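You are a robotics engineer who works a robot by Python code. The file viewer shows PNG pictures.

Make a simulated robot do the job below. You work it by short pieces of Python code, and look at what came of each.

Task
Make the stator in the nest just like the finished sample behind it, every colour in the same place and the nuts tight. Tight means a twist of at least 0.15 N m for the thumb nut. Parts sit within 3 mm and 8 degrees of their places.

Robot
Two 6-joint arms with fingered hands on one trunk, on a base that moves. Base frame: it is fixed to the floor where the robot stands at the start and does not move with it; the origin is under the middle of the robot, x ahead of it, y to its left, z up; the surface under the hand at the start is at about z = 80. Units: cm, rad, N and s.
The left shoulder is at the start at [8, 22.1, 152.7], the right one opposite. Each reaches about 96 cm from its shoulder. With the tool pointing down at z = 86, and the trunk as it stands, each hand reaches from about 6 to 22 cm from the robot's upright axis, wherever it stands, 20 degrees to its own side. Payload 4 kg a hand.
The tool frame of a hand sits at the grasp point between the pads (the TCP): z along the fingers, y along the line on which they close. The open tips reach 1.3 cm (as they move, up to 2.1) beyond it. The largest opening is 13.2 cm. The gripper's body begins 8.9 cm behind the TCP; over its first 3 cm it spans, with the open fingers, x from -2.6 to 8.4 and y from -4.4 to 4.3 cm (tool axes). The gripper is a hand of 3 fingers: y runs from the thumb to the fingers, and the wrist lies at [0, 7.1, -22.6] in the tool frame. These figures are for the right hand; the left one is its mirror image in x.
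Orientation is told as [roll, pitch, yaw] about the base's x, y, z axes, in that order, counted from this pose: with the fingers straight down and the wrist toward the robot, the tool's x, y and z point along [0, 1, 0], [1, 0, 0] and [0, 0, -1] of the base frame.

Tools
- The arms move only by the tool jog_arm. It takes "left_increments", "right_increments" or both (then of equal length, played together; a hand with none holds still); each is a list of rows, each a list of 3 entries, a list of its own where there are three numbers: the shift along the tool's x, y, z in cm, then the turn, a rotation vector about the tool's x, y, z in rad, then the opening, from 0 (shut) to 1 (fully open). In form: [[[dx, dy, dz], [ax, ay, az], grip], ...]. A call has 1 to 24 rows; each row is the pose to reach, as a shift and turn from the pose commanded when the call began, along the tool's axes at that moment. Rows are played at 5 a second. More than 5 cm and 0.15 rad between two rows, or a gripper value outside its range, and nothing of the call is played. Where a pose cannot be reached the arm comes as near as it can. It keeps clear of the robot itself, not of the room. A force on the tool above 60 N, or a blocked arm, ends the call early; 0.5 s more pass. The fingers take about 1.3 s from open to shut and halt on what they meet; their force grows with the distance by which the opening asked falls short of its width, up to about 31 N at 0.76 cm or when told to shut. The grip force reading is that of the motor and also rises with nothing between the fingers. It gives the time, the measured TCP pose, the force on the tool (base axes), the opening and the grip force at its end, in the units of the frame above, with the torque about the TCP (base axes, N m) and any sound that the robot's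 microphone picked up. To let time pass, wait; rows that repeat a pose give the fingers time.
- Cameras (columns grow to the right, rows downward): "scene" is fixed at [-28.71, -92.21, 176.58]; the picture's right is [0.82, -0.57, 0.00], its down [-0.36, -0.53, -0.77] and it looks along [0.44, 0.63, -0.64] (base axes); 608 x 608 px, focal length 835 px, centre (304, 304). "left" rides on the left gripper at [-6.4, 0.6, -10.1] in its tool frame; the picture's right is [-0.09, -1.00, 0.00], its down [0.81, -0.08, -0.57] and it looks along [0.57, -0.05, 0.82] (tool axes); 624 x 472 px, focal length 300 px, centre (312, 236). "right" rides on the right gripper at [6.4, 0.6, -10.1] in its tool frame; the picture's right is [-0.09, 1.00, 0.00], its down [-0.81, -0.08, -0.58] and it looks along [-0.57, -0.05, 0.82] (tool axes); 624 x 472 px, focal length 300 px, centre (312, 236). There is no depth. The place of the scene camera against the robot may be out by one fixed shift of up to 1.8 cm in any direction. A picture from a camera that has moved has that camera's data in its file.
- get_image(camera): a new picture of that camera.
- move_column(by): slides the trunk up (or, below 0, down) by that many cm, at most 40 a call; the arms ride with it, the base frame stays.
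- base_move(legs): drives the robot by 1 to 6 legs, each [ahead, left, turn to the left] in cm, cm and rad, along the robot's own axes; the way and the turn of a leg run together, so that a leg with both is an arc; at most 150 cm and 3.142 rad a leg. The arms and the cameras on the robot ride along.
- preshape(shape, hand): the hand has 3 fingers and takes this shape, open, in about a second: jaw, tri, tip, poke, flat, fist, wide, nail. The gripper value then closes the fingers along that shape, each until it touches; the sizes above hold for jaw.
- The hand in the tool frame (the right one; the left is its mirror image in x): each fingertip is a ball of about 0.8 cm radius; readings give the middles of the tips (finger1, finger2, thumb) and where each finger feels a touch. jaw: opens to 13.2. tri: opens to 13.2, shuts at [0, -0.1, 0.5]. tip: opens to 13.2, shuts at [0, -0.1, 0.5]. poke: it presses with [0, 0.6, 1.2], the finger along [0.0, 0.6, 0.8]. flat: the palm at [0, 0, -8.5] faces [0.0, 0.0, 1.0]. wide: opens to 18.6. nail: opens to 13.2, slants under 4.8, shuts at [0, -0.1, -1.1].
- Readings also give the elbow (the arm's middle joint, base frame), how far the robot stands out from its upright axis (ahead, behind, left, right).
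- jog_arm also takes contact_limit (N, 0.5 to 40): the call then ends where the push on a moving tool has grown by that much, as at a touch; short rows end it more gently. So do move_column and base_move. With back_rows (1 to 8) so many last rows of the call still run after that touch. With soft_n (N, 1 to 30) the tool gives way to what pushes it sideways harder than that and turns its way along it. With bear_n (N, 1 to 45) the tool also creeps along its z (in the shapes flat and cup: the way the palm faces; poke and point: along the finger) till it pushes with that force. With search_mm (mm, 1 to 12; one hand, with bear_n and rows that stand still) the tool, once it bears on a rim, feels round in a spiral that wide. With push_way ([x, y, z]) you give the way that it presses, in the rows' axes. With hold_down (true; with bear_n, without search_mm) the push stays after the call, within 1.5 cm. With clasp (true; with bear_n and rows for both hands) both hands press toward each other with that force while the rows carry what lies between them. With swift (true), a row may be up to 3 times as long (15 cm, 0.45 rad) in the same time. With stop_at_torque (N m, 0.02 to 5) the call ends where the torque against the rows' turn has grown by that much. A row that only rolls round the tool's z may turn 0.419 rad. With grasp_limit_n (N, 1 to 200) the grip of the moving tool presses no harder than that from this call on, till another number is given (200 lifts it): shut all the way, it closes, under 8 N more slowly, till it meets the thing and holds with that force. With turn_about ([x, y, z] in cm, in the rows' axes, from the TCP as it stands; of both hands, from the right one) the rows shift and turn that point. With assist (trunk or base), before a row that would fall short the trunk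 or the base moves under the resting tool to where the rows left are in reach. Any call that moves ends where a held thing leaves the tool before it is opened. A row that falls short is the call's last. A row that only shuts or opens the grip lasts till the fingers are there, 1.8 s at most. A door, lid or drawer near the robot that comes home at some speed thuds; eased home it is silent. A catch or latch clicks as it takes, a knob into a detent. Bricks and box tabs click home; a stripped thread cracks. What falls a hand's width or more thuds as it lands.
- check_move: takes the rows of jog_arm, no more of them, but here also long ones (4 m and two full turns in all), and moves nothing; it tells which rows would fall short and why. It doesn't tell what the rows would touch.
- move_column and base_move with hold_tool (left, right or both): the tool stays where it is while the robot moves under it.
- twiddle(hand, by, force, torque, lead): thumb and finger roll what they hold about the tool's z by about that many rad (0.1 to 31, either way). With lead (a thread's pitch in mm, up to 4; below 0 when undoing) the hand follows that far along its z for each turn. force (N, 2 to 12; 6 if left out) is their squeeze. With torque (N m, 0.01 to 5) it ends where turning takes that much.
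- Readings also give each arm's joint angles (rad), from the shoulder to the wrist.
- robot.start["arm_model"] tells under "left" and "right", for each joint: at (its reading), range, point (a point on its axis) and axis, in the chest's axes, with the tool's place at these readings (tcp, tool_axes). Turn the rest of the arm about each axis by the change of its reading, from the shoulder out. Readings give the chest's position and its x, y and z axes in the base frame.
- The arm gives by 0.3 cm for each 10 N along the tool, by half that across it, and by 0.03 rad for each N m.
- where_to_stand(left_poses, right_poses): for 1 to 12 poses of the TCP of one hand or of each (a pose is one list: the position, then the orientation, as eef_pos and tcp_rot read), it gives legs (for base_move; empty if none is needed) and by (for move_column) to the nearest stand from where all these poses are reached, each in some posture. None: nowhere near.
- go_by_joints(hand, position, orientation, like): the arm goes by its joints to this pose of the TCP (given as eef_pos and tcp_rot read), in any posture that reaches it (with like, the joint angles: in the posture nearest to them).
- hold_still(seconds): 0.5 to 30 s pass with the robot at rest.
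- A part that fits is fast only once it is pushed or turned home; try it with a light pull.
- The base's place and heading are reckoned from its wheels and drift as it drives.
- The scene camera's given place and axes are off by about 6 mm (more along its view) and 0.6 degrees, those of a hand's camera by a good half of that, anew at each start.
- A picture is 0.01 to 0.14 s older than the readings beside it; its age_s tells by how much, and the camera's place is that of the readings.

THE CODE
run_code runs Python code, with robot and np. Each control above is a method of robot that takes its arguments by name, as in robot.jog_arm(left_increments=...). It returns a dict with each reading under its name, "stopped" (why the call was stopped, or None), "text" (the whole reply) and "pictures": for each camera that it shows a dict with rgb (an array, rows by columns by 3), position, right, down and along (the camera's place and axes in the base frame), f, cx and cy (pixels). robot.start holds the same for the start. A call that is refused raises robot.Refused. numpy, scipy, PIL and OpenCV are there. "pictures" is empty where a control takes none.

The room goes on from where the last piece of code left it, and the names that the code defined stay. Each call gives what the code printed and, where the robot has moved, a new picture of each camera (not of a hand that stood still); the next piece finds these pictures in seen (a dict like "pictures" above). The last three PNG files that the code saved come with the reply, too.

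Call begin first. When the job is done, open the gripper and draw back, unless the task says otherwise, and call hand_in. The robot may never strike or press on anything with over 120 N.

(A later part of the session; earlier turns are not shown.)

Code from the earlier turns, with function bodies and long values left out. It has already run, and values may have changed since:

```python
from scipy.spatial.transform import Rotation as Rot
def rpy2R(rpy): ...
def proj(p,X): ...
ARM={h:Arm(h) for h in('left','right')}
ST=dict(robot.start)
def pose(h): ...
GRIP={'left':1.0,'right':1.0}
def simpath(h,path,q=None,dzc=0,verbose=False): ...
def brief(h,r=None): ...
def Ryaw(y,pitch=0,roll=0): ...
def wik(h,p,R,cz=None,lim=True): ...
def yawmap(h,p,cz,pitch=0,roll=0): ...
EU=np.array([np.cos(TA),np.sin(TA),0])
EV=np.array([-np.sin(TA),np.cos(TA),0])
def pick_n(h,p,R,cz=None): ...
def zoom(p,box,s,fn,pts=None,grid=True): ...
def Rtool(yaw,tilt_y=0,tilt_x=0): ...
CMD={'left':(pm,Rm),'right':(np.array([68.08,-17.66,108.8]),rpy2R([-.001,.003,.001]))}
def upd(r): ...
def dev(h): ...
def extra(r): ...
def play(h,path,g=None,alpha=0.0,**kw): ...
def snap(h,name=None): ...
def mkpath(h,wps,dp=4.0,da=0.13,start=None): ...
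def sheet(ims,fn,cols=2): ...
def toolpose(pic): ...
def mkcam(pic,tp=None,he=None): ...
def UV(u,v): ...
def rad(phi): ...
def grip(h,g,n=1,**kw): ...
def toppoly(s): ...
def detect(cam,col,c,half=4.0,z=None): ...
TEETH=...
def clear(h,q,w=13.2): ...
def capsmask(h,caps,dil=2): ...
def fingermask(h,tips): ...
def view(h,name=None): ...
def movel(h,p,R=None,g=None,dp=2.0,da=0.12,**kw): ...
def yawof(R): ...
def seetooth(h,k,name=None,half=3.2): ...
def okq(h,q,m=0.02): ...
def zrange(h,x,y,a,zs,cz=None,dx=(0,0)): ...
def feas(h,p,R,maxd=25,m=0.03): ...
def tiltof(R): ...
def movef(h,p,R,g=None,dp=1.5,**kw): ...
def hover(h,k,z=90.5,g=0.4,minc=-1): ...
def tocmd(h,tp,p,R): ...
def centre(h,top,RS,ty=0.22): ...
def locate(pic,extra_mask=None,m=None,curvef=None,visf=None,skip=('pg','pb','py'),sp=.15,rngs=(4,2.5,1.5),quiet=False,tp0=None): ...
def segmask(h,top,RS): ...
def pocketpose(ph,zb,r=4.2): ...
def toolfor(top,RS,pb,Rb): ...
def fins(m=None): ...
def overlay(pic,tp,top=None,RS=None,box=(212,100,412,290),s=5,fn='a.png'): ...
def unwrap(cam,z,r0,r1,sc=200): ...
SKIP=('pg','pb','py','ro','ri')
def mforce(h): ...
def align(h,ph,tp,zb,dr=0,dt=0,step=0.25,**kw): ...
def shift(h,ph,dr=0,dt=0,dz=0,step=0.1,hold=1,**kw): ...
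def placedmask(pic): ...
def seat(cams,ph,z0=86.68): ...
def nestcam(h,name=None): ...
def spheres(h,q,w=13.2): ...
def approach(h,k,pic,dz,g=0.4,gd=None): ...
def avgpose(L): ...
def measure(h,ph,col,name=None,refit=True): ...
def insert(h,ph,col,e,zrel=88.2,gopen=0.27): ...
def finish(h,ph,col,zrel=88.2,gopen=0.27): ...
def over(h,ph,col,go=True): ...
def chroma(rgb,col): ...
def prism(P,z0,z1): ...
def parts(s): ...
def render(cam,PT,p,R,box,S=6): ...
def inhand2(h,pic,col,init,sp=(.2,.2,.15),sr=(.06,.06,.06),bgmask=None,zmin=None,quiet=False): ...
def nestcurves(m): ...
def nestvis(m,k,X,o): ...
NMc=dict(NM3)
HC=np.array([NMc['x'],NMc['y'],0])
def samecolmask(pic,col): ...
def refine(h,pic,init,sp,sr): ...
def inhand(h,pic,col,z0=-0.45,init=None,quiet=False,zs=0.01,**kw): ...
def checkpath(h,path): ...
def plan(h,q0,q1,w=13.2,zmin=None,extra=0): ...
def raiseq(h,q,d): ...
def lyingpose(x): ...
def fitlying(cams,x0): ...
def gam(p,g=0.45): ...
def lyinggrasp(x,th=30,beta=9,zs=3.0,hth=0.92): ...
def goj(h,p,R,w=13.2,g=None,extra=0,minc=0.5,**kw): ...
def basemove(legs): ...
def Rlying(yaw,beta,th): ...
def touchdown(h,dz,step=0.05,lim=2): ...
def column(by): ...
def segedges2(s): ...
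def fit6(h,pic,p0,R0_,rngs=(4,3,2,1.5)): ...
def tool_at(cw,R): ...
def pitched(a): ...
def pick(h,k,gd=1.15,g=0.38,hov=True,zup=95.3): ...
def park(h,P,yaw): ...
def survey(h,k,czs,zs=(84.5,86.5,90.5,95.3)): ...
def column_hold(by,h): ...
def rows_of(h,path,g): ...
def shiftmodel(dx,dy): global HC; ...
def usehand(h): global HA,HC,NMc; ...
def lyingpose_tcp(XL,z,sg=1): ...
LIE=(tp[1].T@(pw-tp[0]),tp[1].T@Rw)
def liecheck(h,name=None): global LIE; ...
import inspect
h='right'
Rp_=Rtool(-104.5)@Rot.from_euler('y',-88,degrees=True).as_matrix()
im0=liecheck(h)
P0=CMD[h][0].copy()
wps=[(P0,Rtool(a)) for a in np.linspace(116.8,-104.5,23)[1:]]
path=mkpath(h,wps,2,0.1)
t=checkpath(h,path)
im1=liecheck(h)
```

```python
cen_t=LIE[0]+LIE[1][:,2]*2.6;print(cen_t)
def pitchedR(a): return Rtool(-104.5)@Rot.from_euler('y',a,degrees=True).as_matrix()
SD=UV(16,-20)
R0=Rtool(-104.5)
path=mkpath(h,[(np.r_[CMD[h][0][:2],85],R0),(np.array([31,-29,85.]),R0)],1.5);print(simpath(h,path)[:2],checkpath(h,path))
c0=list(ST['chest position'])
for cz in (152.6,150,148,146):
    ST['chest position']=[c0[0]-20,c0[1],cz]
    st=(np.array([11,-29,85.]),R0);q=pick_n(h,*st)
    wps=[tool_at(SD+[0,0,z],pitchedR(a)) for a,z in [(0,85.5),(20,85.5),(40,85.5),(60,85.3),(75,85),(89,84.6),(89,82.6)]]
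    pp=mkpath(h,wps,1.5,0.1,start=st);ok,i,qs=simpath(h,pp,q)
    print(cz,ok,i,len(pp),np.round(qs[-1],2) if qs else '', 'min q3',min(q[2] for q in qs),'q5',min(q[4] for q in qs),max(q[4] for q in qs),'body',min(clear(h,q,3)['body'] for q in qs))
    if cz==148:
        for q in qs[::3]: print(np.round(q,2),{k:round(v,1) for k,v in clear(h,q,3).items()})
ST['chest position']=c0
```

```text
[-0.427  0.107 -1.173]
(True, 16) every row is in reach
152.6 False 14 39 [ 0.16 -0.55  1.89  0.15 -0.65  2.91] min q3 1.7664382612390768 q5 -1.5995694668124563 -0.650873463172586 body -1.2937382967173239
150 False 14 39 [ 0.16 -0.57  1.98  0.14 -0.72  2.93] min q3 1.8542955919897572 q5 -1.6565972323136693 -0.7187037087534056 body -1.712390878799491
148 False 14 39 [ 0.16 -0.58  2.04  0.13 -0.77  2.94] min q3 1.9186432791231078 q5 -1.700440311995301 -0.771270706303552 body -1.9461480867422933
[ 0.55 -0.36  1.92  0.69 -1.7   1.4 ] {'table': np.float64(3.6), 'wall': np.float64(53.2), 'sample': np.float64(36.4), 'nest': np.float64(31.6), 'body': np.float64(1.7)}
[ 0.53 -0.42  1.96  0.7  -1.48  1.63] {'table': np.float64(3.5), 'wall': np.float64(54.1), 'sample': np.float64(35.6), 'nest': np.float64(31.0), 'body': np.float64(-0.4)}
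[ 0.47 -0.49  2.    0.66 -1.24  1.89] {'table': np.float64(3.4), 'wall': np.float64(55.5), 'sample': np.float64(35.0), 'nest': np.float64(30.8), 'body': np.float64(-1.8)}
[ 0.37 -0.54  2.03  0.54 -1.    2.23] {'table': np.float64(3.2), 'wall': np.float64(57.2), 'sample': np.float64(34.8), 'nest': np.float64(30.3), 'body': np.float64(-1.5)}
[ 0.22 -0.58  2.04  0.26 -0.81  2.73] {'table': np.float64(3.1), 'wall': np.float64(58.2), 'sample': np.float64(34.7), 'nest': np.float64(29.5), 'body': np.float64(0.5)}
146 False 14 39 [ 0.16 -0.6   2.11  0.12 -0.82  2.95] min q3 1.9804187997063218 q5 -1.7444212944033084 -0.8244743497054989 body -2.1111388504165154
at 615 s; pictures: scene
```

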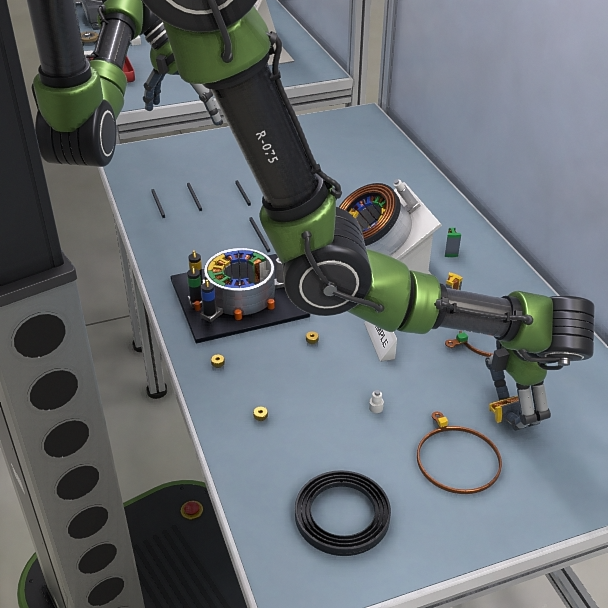

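```python
c0=list(ST['chest position'])
try:
  ST['chest position']=[c0[0]-20,c0[1],148]
  for a in (0,20,40,50,60,75,89):
    P,R=tool_at(SD+[0,0,84.6],pitchedR(a));print(a,[np.round(q,2) for q in wik(h,P,R,lim=False)])
finally: ST['chest position']=c0
```

```text
0 [array([-0.12, -0.56,  2.  , -0.5 , -0.9 , -2.32]), array([-0.12, -0.56,  2.  ,  2.65,  0.9 ,  0.82])]
20 [array([-0.4 , -0.42,  1.88, -0.76, -1.3 , -2.22]), array([-0.4 , -0.42,  1.88,  2.38,  1.3 ,  0.92])]
40 [array([-0.55, -0.26,  1.66, -0.93, -1.58, -2.27]), array([-0.55, -0.26,  1.66,  2.21,  1.58,  0.87])]
50 [array([-0.6 , -0.18,  1.51, -1.01, -1.68, -2.31]), array([-0.6 , -0.18,  1.51,  2.14,  1.68,  0.83])]
60 [array([-0.63, -0.09,  1.33, -1.08, -1.75, -2.34]), array([-0.63, -0.09,  1.33,  2.07,  1.75,  0.8 ])]
75 [array([-0.66,  0.05,  1.  , -1.17, -1.84, -2.35]), array([-0.66,  0.05,  1.  ,  1.98,  1.84,  0.79])]
89 [array([-0.67,  0.27,  0.49, -1.21, -1.87, -2.26]), array([-0.67,  0.27,  0.49,  1.93,  1.87,  0.88])]
at 615 s; pictures: none, as the robot has not moved
```

```python
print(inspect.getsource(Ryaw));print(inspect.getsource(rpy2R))
import types,dis
def usedglobals():
    out={}
    def walk(co,nm):
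        for ins in dis.get_instructions(co):
            if ins.opname=='LOAD_GLOBAL': out.setdefault(ins.argval,set()).add(nm)
        for c in co.co_consts:
            if isinstance(c,types.CodeType): walk(c,nm)
    for nm,f in list(globals().items()):
        if isinstance(f,types.FunctionType) and f.__globals__ is globals(): walk(f.__code__,nm)
        if isinstance(f,type):
            for m in vars(f).values():
                if isinstance(m,types.FunctionType) and m.__globals__ is globals(): walk(m.__code__,nm)
    return {k:v for k,v in out.items() if k in globals() and not isinstance(globals()[k],(types.FunctionType,types.ModuleType,type))}
for k,v in sorted(usedglobals().items()): print(k,type(globals()[k]).__name__,sorted(v)[:4])
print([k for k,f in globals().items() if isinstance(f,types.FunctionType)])
```

```text
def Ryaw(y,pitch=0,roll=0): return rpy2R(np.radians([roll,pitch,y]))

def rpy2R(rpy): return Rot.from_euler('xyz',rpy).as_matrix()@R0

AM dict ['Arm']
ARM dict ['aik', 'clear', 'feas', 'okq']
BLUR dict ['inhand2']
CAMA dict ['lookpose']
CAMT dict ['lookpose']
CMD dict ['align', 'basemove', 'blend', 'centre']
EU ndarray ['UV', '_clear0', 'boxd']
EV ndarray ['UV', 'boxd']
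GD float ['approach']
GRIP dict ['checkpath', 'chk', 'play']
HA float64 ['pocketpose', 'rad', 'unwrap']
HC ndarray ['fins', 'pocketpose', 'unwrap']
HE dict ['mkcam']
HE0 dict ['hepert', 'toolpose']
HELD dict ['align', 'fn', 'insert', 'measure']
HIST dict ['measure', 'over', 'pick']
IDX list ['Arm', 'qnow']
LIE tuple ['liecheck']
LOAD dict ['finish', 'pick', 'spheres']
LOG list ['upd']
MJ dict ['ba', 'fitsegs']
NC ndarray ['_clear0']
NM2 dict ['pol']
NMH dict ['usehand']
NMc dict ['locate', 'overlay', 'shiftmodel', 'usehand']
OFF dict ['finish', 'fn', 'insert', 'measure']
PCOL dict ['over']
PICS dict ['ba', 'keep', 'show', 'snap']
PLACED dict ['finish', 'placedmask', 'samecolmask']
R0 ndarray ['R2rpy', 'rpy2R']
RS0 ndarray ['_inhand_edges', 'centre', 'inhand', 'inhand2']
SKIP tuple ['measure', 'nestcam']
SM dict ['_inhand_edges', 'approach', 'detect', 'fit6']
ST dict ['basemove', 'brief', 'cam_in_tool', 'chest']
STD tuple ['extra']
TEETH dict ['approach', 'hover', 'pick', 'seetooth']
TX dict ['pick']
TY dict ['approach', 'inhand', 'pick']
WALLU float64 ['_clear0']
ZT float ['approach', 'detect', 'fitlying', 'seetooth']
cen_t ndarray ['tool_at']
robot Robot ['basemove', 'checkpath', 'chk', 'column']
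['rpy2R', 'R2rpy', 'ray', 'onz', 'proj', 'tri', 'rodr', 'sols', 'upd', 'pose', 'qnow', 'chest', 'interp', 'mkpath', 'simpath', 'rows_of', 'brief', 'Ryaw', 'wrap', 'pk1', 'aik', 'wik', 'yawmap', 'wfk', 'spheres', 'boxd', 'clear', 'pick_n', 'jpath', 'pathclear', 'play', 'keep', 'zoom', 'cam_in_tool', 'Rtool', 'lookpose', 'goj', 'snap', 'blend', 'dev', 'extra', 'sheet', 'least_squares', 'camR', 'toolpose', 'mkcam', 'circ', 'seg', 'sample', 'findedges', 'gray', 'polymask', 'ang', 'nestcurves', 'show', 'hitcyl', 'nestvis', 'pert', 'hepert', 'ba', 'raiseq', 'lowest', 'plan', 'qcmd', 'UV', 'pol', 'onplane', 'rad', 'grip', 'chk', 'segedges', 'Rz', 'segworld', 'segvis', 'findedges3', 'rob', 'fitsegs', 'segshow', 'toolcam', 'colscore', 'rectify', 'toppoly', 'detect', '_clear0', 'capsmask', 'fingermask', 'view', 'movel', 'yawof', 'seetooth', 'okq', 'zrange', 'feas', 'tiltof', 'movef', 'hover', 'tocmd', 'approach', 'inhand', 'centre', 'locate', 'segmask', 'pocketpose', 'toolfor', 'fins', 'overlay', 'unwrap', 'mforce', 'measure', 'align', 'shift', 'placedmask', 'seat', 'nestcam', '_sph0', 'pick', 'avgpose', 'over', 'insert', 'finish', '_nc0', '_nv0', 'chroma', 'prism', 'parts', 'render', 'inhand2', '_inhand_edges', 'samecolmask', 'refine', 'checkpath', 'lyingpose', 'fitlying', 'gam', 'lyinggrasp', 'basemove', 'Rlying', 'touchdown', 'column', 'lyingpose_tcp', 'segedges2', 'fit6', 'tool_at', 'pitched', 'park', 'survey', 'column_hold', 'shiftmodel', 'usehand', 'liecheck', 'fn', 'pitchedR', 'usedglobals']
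at 615 s; pictures: none, as the robot has not moved
```

```python
R0=np.array([[0,1,0],[1,0,0],[0,0,-1]],float)
print(dev('right'),dev('left'))
import copy
_CONST={k:copy.deepcopy(globals()[k]) for k in ('R0','RS0','EU','EV','NC','ZT','WALLU','GD','IDX')}
_FUN={k for k,f in globals().items() if isinstance(f,types.FunctionType)}-{'fn'}
def guard():
    for k,v in _CONST.items(): assert np.array_equal(globals()[k],v),k+' overwritten'
    for k in _FUN: assert callable(globals()[k]),k+' overwritten'
_play0=play
def play(h,path,g=None,alpha=0.0,**kw):
    guard();return _play0(h,path,g,alpha,**kw)
class atchest:
    def __init__(s,dx=0,dy=0,cz=None): s.a=(dx,dy,cz)
    def __enter__(s): s.c=list(ST['chest position']);dx,dy,cz=s.a;ST['chest position']=[s.c[0]+dx,s.c[1]+dy,s.c[2] if cz is None else cz]
    def __exit__(s,*a): ST['chest position']=s.c
Ra=Rtool(-104.5)
path=mkpath(h,[(np.r_[CMD[h][0][:2],85],Ra),(np.array([31,-29,85.]),Ra)],1.5);print(simpath(h,path)[:2],checkpath(h,path))
for cz in (152.6,150,148,146):
  with atchest(-20,0,cz):
    st=(np.array([11,-29,85.]),Ra);q=pick_n(h,*st)
    wps=[tool_at(SD+[0,0,z],pitchedR(a)) for a,z in [(0,85.5),(20,85.5),(40,85.5),(60,85.3),(75,85),(89,84.6),(89,82.6)]]
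    pp=mkpath(h,wps,1.5,0.1,start=st);ok,i,qs=simpath(h,pp,q)
    print(cz,ok,i,len(pp),np.round(qs[-1],2) if qs else '', 'min q3',min(q[2] for q in qs),'q5',min(q[4] for q in qs),max(q[4] for q in qs),'body',min(clear(h,q,3)['body'] for q in qs))
    if cz==148:
        for q in qs[::3]: print(np.round(q,2),{k:round(float(v),1) for k,v in clear(h,q,3).items()})
```

```text
[-0.04  -0.008 -0.128 -0.2   -0.043 -0.006] [-0.002  0.031 -0.01   0.023  0.099  0.008]
(True, 16) every row is in reach
152.6 True 24 24 [ 1.43 -0.33  0.78  1.28 -1.69 -1.14] min q3 0.7750124166060058 q5 -1.7112965123841934 -0.9871918685811375 body -8.668585980288428
150 True 24 24 [ 1.42 -0.44  0.99  1.3  -1.72 -1.02] min q3 0.9938610378990145 q5 -1.7352739873581642 -1.0117644716867746 body -9.3
148 True 24 24 [ 1.42 -0.5   1.13  1.31 -1.74 -0.95] min q3 1.128672647201487 q5 -1.7500471275214435 -1.0316863243909165 body -9.3
[ 0.51 -0.35  1.91  0.68 -1.73  1.36] {'table': 3.4, 'wall': 53.4, 'sample': 35.4, 'nest': 30.4, 'body': 2.0}
[ 0.35 -0.4   1.93  0.69 -1.61  1.47] {'table': 2.9, 'wall': 54.5, 'sample': 32.3, 'nest': 26.4, 'body': 1.5}
[ 0.38 -0.54  2.    0.74 -1.37  1.22] {'table': 2.8, 'wall': 57.3, 'sample': 33.8, 'nest': 26.4, 'body': -1.7}
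[ 0.44 -0.66  1.99  0.88 -1.15  0.89] {'table': 2.8, 'wall': 60.3, 'sample': 34.4, 'nest': 26.4, 'body': -4.2}
[ 0.54 -0.73  1.91  1.12 -1.03  0.42] {'table': 2.8, 'wall': 60.9, 'sample': 34.7, 'nest': 26.4, 'body': -7.2}
[ 0.76 -0.74  1.75  1.36 -1.13 -0.1 ] {'table': 2.9, 'wall': 61.0, 'sample': 34.6, 'nest': 26.5, 'body': -9.3}
[ 1.15 -0.67  1.52  1.38 -1.48 -0.54] {'table': 2.9, 'wall': 61.2, 'sample': 34.5, 'nest': 26.5, 'body': -2.6}
[ 1.42 -0.55  1.25  1.33 -1.75 -0.89] {'table': -1.1, 'wall': 61.5, 'sample': 34.5, 'nest': 26.5, 'body': 3.2}
146 True 24 24 [ 1.42 -0.55  1.25  1.33 -1.75 -0.89] min q3 1.2471516254806074 q5 -1.773742064781707 -1.05249119754101 body -9.3
at 615 s; pictures: scene
```

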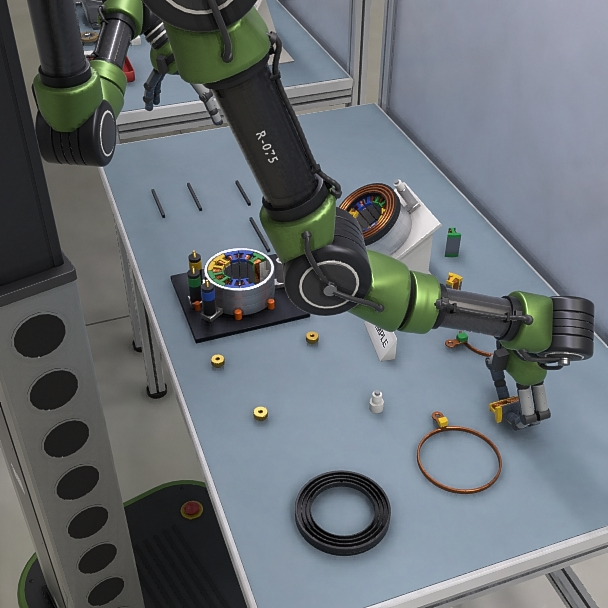

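```python
def pitchsim(sd,dx,cz,yaw=-104.5):
  with atchest(dx,0,cz):
    Ra=Rtool(yaw);f=lambda a:Ra@Rot.from_euler('y',a,degrees=True).as_matrix()
    st=tool_at(sd+[0,0,85.5],Ra);q=pick_n(h,*st)
    if q is None: return 'no start'
    wps=[tool_at(sd+[0,0,z],f(a)) for a,z in [(20,85.5),(40,85.5),(60,85.3),(75,85),(89,84.6),(89,82.6)]]
    pp=mkpath(h,wps,1.5,0.1,start=st);ok,i,qs=simpath(h,pp,q)
    if not ok: return 'fail %d'%i
    Q=np.array(qs);return 'q3min %.2f q5 %.2f..%.2f body %.1f maxstep %.2f'%(Q[:,2].min(),Q[:,4].min(),Q[:,4].max(),min(clear(h,q,3)['body'] for q in qs),np.abs(np.diff(Q,axis=0)).max())
for v in (-20,-4):
  for dx in (-20,-26,-32):
    for cz in (150,146,140):
        print(v,dx,cz,pitchsim(UV(16,v),dx,cz))
```

```text
-20 -20 150 q3min 0.99 q5 -1.74..-1.01 body -9.3 maxstep 0.18
-20 -20 146 q3min 1.25 q5 -1.76..-1.05 body -9.3 maxstep 0.18
-20 -20 140 q3min 1.55 q5 -1.79..-1.11 body -9.3 maxstep 0.18
-20 -26 150 q3min 0.97 q5 -1.47..-0.77 body -1.5 maxstep 0.21
-20 -26 146 q3min 1.23 q5 -1.56..-0.78 body -2.2 maxstep 0.21
-20 -26 140 q3min 1.53 q5 -1.69..-0.79 body -3.1 maxstep 0.20
-20 -32 150 q3min 0.90 q5 -1.45..-0.66 body 1.8 maxstep 0.24
-20 -32 146 q3min 1.18 q5 -1.54..-0.66 body 1.3 maxstep 0.24
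-20 -32 140 q3min 1.48 q5 -1.67..-0.65 body 0.9 maxstep 0.24
-4 -20 150 fail 9
-4 -20 146 fail 10
-4 -20 140 fail 11
-4 -26 150 fail 10
-4 -26 146 fail 11
-4 -26 140 fail 12
-4 -32 150 fail 11
-4 -32 146 fail 12
-4 -32 140 fail 13
at 615 s; pictures: none, as the robot has not moved
```

```python
p=snap('left')
polys=[proj(p,np.array([[x,y,0] for x,y in [(-29,-32),(-65,-32),(-65,32),(-29,32),(-29,-32)]]))]
zoom(gam(p,.7),(0,0,624,472),2,'a.png',polys,grid=False);print(polys)
```

```text
[array([[365.271, 318.51 ],
       [323.606, 363.   ],
       [212.548, 311.07 ],
       [248.023, 256.01 ],
       [365.271, 318.51 ]])]
at 615 s; pictures: a.png
```

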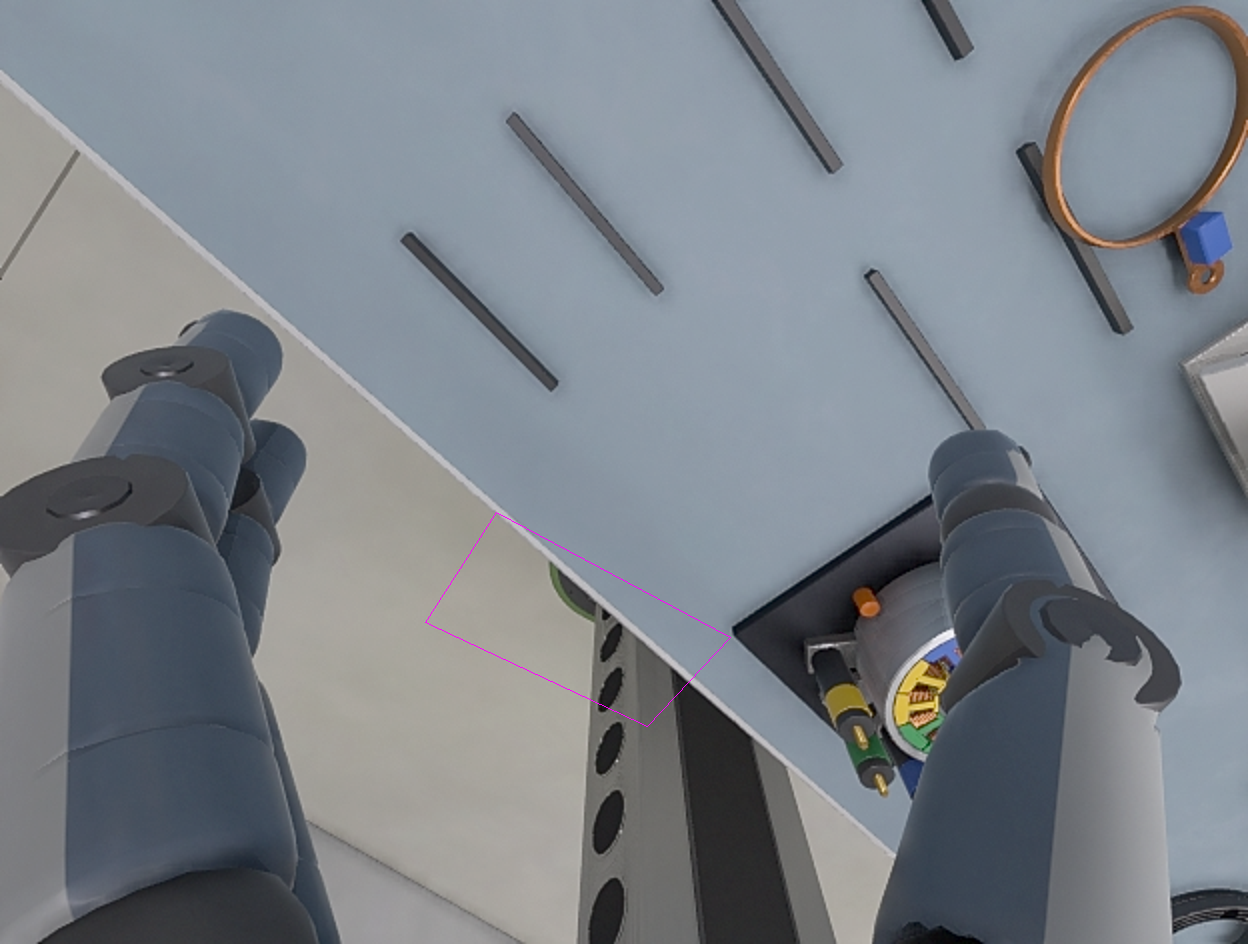

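```python
Ra=Rtool(-104.5)
path=mkpath(h,[(np.r_[CMD[h][0][:2],83],Ra),(np.array([44,-30.5,83.5]),Ra),(np.array([43,-29,85.]),Ra)],0.8);t=checkpath(h,path);print(t);assert t.startswith('every')
play(h,path+[path[-1]],alpha=0.3)
im0=liecheck(h)
basemove([[-32,0,0]])
im1=liecheck(h);sheet([im0,im1],'a.png');brief(h)
```

```text
every row is in reach
t 618.9 centre [-0.515  0.093 -1.059] roll 12.1 axis [ 1.     0.004 -0.011] med 0.28 Fz -0.8
[] [-32.37, 0.05, -0.003] [-32.31   0.06 152.66] None
left [0.169 0.146 0.067 0.076 0.067 0.127]
right [ 0.199 -0.112 -0.196 -0.106 -0.07  -0.034]
t 621.6 centre [-0.508  0.091 -1.079] roll 11.8 axis [ 1.     0.003 -0.009] med 0.30 Fz -1.5
right t 621.6 pos [10.79, -28.85, 84.82] rpy [   0.2   -0.2 -104.3] F [-0.6, 0.8, -1.5] M [-0.01, -0.01, 0.01] w 2.52 gf 9.6 stop None
at 622 s; pictures: scene, right, left, a.png
```

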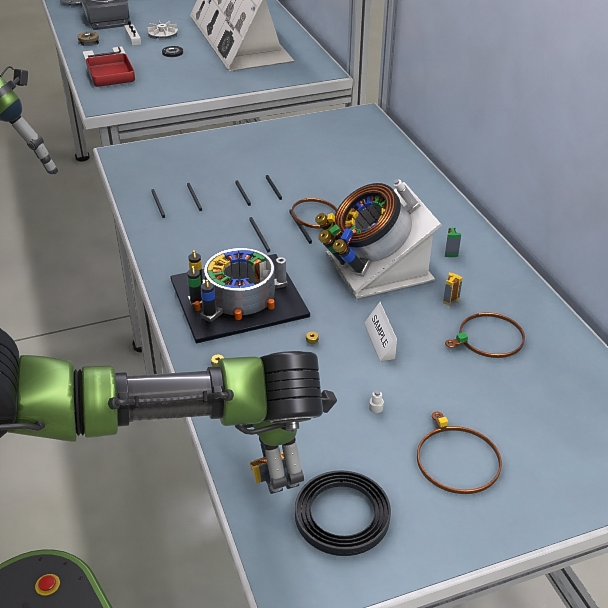

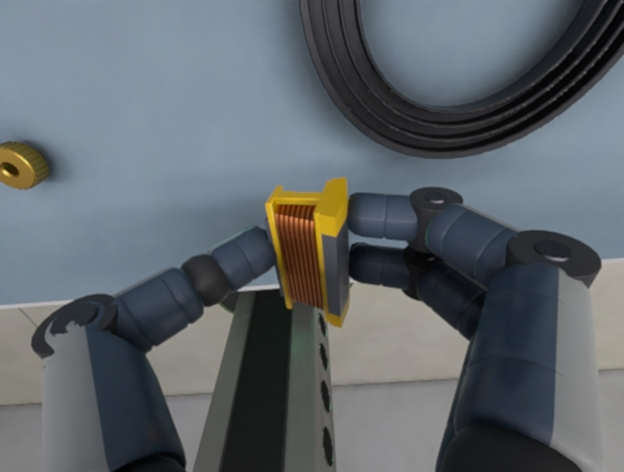

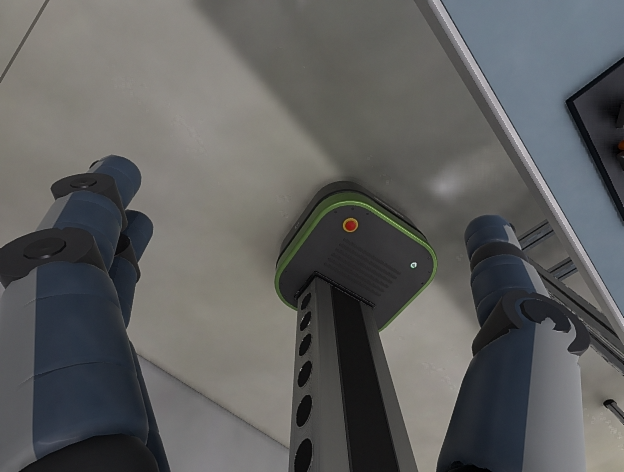

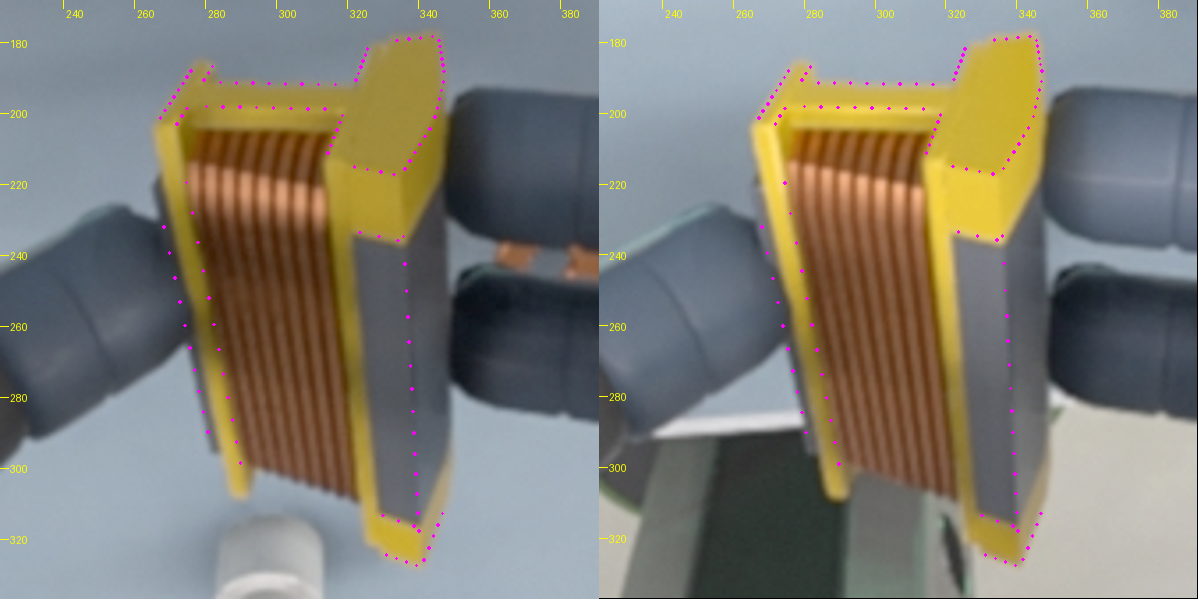

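```python
cen_t=np.array([-0.47,0.1,-1.12])
column_hold(-2.7,h)
wps=[tool_at(SD+[0,0,z],pitchedR(a)) for a,z in [(0,85.5),(20,85.5),(40,85.5),(60,85.3),(75,85),(89.4,84.4)]]
path=mkpath(h,wps,1.2,0.05);ok,i,qs=simpath(h,path);print(ok,len(path),min(clear(h,q,3)['body'] for q in qs));t=checkpath(h,path);print(t);assert ok and t.startswith('every')
r=play(h,path+[path[-1]],alpha=0.2,contact_limit=6);brief(h);print(dev(h))
im1=liecheck(h);im1.save('a.png')
P,R=pose(h);print('axis',R@LIE[1][:,2],'foot',P+R@LIE[0])
```

```text
[] None [-32.27, -0.01, 150.22] [ 0.06  -0.074 -0.069 -0.115  0.119 -0.011] [ 0.201 -0.216  0.07  -0.004  0.071  0.039]
True 38 1.8823145845375215
every row is in reach
right t 632.9 pos [11.6, -23.48, 84.94] rpy [  89.5   -0.3 -104.3] F [-0.3, -0.6, -1.4] M [0.02, -0.04, -0.01] w 2.54 gf 10.0 stop None
[ 0.003  0.059  0.065 -0.241 -0.017  0.132]
t 632.9 centre [-0.497  0.096 -1.131] roll 11.9 axis [ 1.     0.001 -0.015] med 0.22 Fz -1.4
axis [-0.005  0.006  1.   ] foot [ 10.489 -23.309  81.853]
at 633 s; pictures: scene, right, left, a.png
```

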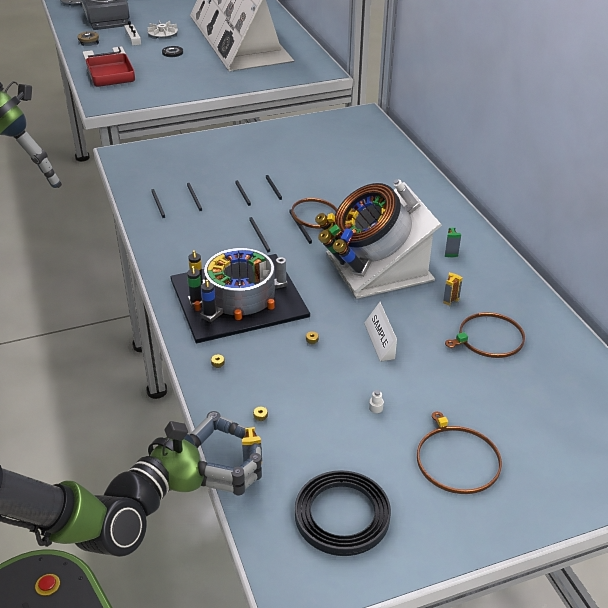

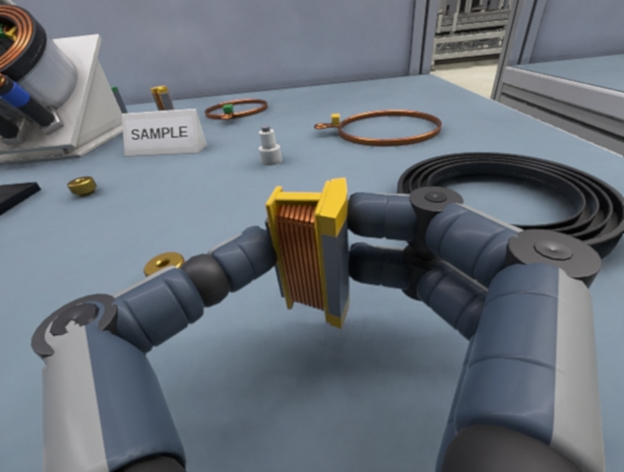

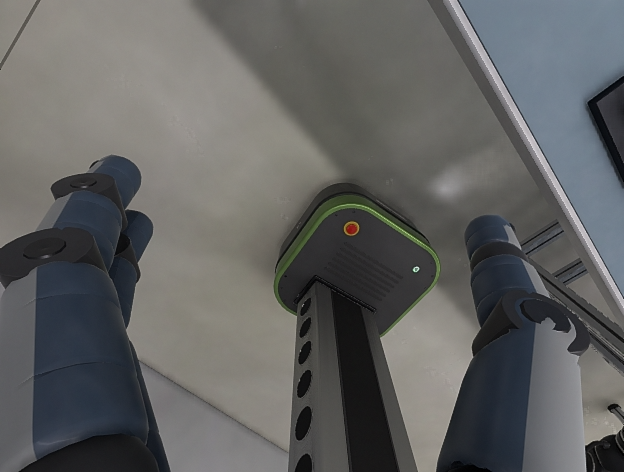

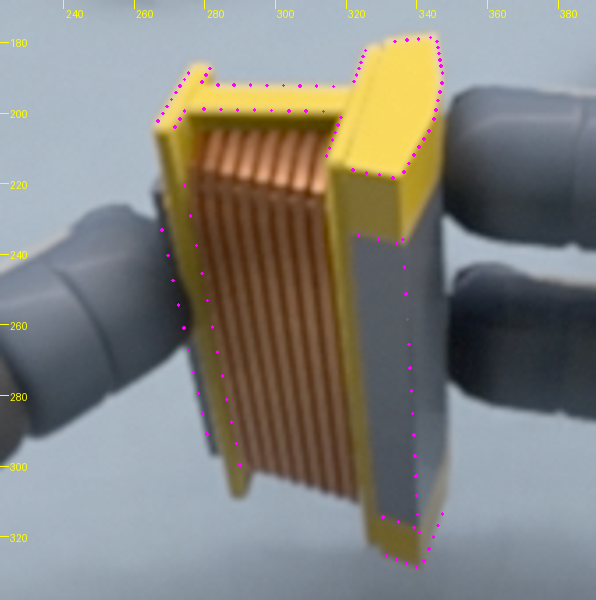

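```python
movel(h,CMD[h][0]+[0,0,-1.3],dp=0.2,contact_limit=3)
r=touchdown(h,0.9,step=0.04,lim=2);brief(h)
im1=liecheck(h);im1.save('a.png')
P,R=pose(h);print('axis',R@LIE[1][:,2],'foot',P+R@LIE[0])
```

```text
>> ["stopped in row 18 (right hand): the force on the tool changed by as much as was asked; the commanded pose now lies on the row's line, as far along as the tool got"]
  stop/dev: stopped in row 18 (right hand): the force on the tool changed by as much as was asked; the commanded pose now lies on the row's line, as far along as the tool got [ 0.113 -0.111  0.355 -0.227  0.038  0.132]
tcp [ 11.71 -23.65  83.03] F [-0.4, 1.0, -1.6] tips z [np.float64(84.23), np.float64(81.89), np.float64(83.1)] touch [[1.26, 1.5, -1.08], [-1.08, 1.49, -1.05], [0.07, -1.36, -1.49]] [np.float64(84.31), np.float64(81.97), np.float64(83.11)] tips [[1.18, 2.11, -1.06], [-1.16, 2.2, -1.11], [0.07, -1.99, -1.18]]
right t 639.1 pos [11.71, -23.65, 83.03] rpy [  89.4   -0.3 -104.3] F [-0.4, 1.0, -1.6] M [0.01, -0.02, 0.0] w 2.44 gf 10.0 stop stopped in row 18 (right hand): the force on the tool changed by as much as was asked; the commanded pose now lies on the row's line, as far along as the tool got
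t 639.1 centre [-0.501  0.073 -1.107] roll 11.1 axis [ 1.     0.002 -0.009] med 0.26 Fz -1.6
axis [0.002 0.002 1.   ] foot [ 10.609 -23.454  79.941]
at 639 s; pictures: scene, right, a.png
```

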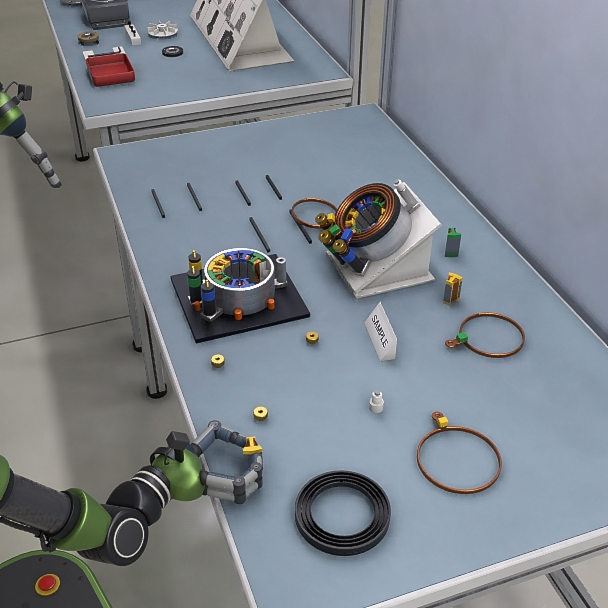

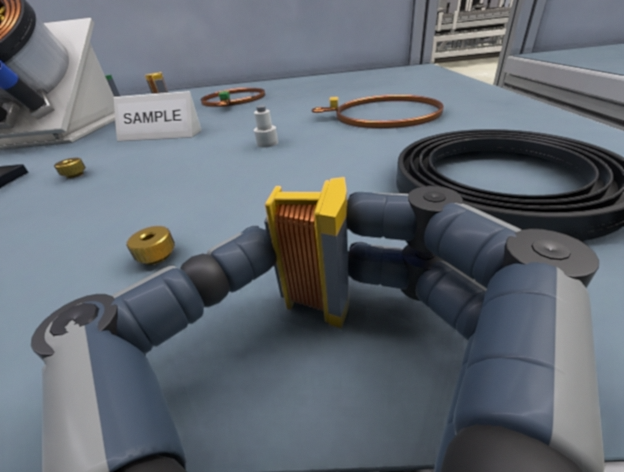

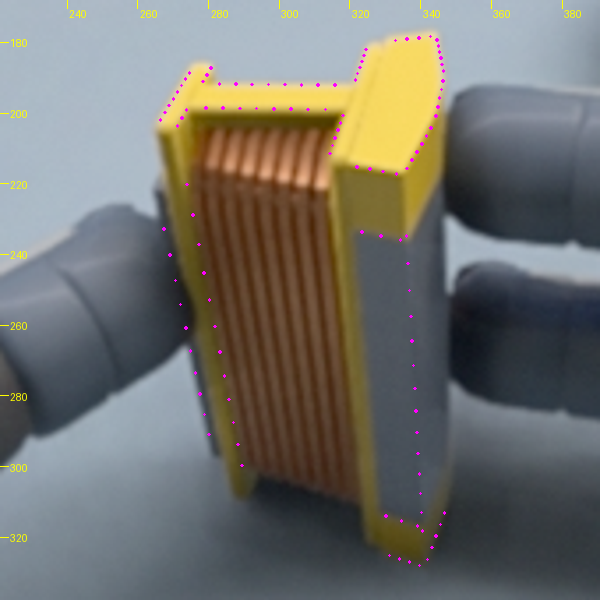

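```python
P,R=pose(h);ft=P+R@LIE[0];Rw=R@LIE[1];a_=np.degrees(np.arctan2(Rw[1,0],Rw[0,0]));print(ft,a_)
grip(h,0.33,n=2);brief(h)
pc,Rc=CMD[h]
path=mkpath(h,[(pc-EU*1+[0,0,2],Rc),(pc-EU*2+[0,0,8],Rc)],0.8);print(checkpath(h,path))
play(h,path,contact_limit=4);brief(h)
TEETH['y3']=('Y',ft[0],ft[1],a_)
for hh in('right','left'):
  for dx,cz in[(0,150),(0,154),(0,158.3),(12,150),(12,154),(12,158.3),(20,158.3),(32,158.3)]:
    with atchest(dx,0,cz):
        s=''
        for nm,P,yw in[('pick',np.r_[ft[:2],84.5],a_),('up',np.r_[ft[:2],90],a_),('120',np.r_[(HC+rad(120)*4.3)[:2],88.3],-74.6),('120u',np.r_[(HC+rad(120)*4.3)[:2],95],-74.6),('150',np.r_[(HC+rad(150)*4.3)[:2],88.3],-44.6),('150u',np.r_[(HC+rad(150)*4.3)[:2],95],-44.6)]:
            q=pick_n(hh,P,Rtool(yw));s+=' | %s %s'%(nm,'--' if not okq(hh,q) else 'q3 %.2f b%.1f'%(q[2],clear(hh,q)['body']))
        print(hh,dx-32,cz,s)
```

```text
[ 10.609 -23.454  79.941] -115.43917000917358
right t 640.4 pos [11.66, -23.57, 83.05] rpy [  89.5   -0.3 -104.3] F [-0.3, 1.3, 0.0] M [-0.01, 0.0, -0.02] w 4.35 gf 0.1 stop None
every row is in reach
right t 644.9 pos [9.51, -23.02, 90.92] rpy [  89.5   -0.3 -104.3] F [-0.4, 0.0, -0.3] M [0.0, 0.01, 0.03] w 4.35 gf 0.0 stop None
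right -32 150  | pick q3 1.64 b10.3 | up q3 1.81 b10.0 | 120 -- | 120u q3 0.77 b31.1 | 150 -- | 150u --
right -32 154  | pick q3 1.50 b11.1 | up q3 1.69 b10.2 | 120 -- | 120u q3 0.52 b32.7 | 150 -- | 150u --
right -32 158.3  | pick q3 1.32 b12.5 | up q3 1.54 b10.8 | 120 -- | 120u -- | 150 -- | 150u --
right -20 150  | pick q3 1.89 b0.9 | up q3 2.06 b0.5 | 120 q3 1.19 b20.7 | 120u q3 1.40 b20.4 | 150 q3 0.85 b26.1 | 150u q3 1.12 b25.1
right -20 154  | pick q3 1.75 b1.6 | up q3 1.94 b0.7 | 120 q3 1.02 b21.4 | 120u q3 1.28 b20.4 | 150 q3 0.59 b28.0 | 150u q3 0.98 b25.5
right -20 158.3  | pick q3 1.58 b2.8 | up q3 1.79 b1.4 | 120 q3 0.79 b23.1 | 120u q3 1.13 b20.9 | 150 -- | 150u q3 0.77 b26.7
right -12 158.3  | pick -- | up -- | 120 q3 1.16 b16.0 | 120u q3 1.42 b15.0 | 150 q3 0.86 b21.0 | 150u q3 1.18 b19.1
right 0 158.3  | pick q3 1.75 b4.5 | up q3 1.96 b4.3 | 120 q3 1.48 b10.9 | 120u q3 1.71 b10.8 | 150 q3 1.30 b12.6 | 150u q3 1.55 b12.1
left -32 150  | pick -- | up q3 0.41 b21.6 | 120 -- | 120u q3 0.81 b30.9 | 150 -- | 150u --
left -32 154  | pick -- | up -- | 120 -- | 120u q3 0.58 b32.3 | 150 -- | 150u --
left -32 158.3  | pick -- | up -- | 120 -- | 120u -- | 150 -- | 150u --
left -20 150  | pick q3 0.65 b14.6 | up q3 0.95 b13.7 | 120 q3 1.21 b20.5 | 120u -- | 150 -- | 150u --
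left -20 154  | pick -- | up q3 0.75 b14.2 | 120 q3 1.05 b21.2 | 120u -- | 150 q3 0.84 b25.7 | 150u --
left -20 158.3  | pick -- | up -- | 120 q3 0.82 b22.8 | 120u q3 1.15 b20.7 | 150 q3 0.50 b28.7 | 150u --
left -12 158.3  | pick -- | up q3 0.66 b10.9 | 120 q3 1.18 b15.8 | 120u -- | 150 q3 1.04 b19.2 | 150u --
left 0 158.3  | pick -- | up q3 0.78 b5.8 | 120 q3 1.49 b10.9 | 120u -- | 150 -- | 150u --
at 645 s; pictures: scene, right
```

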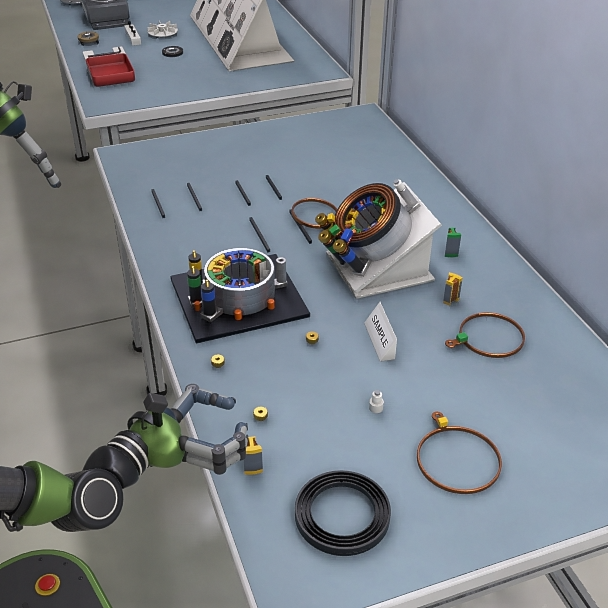

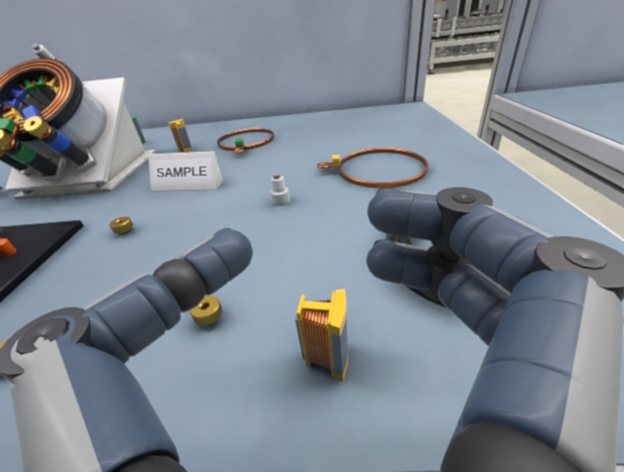

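```python
pc=CMD[h][0].copy()
wps=[(pc+[0,0,2],pitchedR(89.4))]+[(pc+[1,0,3],pitchedR(a)) for a in(70,50,30,15,0)]
path=mkpath(h,wps,2,0.1);ok,i,qs=simpath(h,path);print(ok,len(path),min(clear(h,q,3)['body'] for q in qs));t=checkpath(h,path);print(t);assert ok and t.startswith('every')
play(h,path+[path[-1]],alpha=0.3)
column(4)
r=upd(robot.preshape(shape='jaw',hand=h));GRIP[h]=1.0;print(extra(r))
basemove([[10,0,0]])
# look at the nest first to fix the frame
P=np.r_[(HC+rad(120)*4.3)[:2],95.];goj(h,P,feas(h,P,Rtool(-74.6)),g=0.38,w=5)
p,cam=view(h);tp0=toolpose(p);tp=locate(p,placedmask(p),skip=SKIP,sp=.5,rngs=(8,5,3,2,1.5));print(tp[0]-tp0[0])
cv=nestcurves(NMc);cam=mkcam(p,tp)
zoom(p,(150,30,470,300),3.5,'a.png',[proj(cam,v[0]) for k,v in cv.items() if k not in SKIP])
```

```text
True 19 0.9377790318138359
every row is in reach
chest z 154.01 [ 0.056 -0.013 -0.031] [-0.05  -0.005 -0.169]
[]
[] [-22.56, -0.12, -0.007] [-22.37  -0.07 153.88] None
left [ 0.06  -0.052 -0.232  0.026  0.054 -0.033]
right [-0.118  0.081 -0.02   0.04   0.121 -0.161]
locate: shift [-0.205  0.041  0.086] [ 0.018  0.025 -0.08 ] {'hole': (16, 0.14), 'boss': (21, 0.22), 'n0': (24, 0.12), 'n1': (9, 0.14), 'n2': (18, 0.15), 'n3': (7, 0.14), 'sil': (36, 0.85)}
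[-0.205  0.041  0.086]
at 656 s; pictures: scene, right, left, a.png
```

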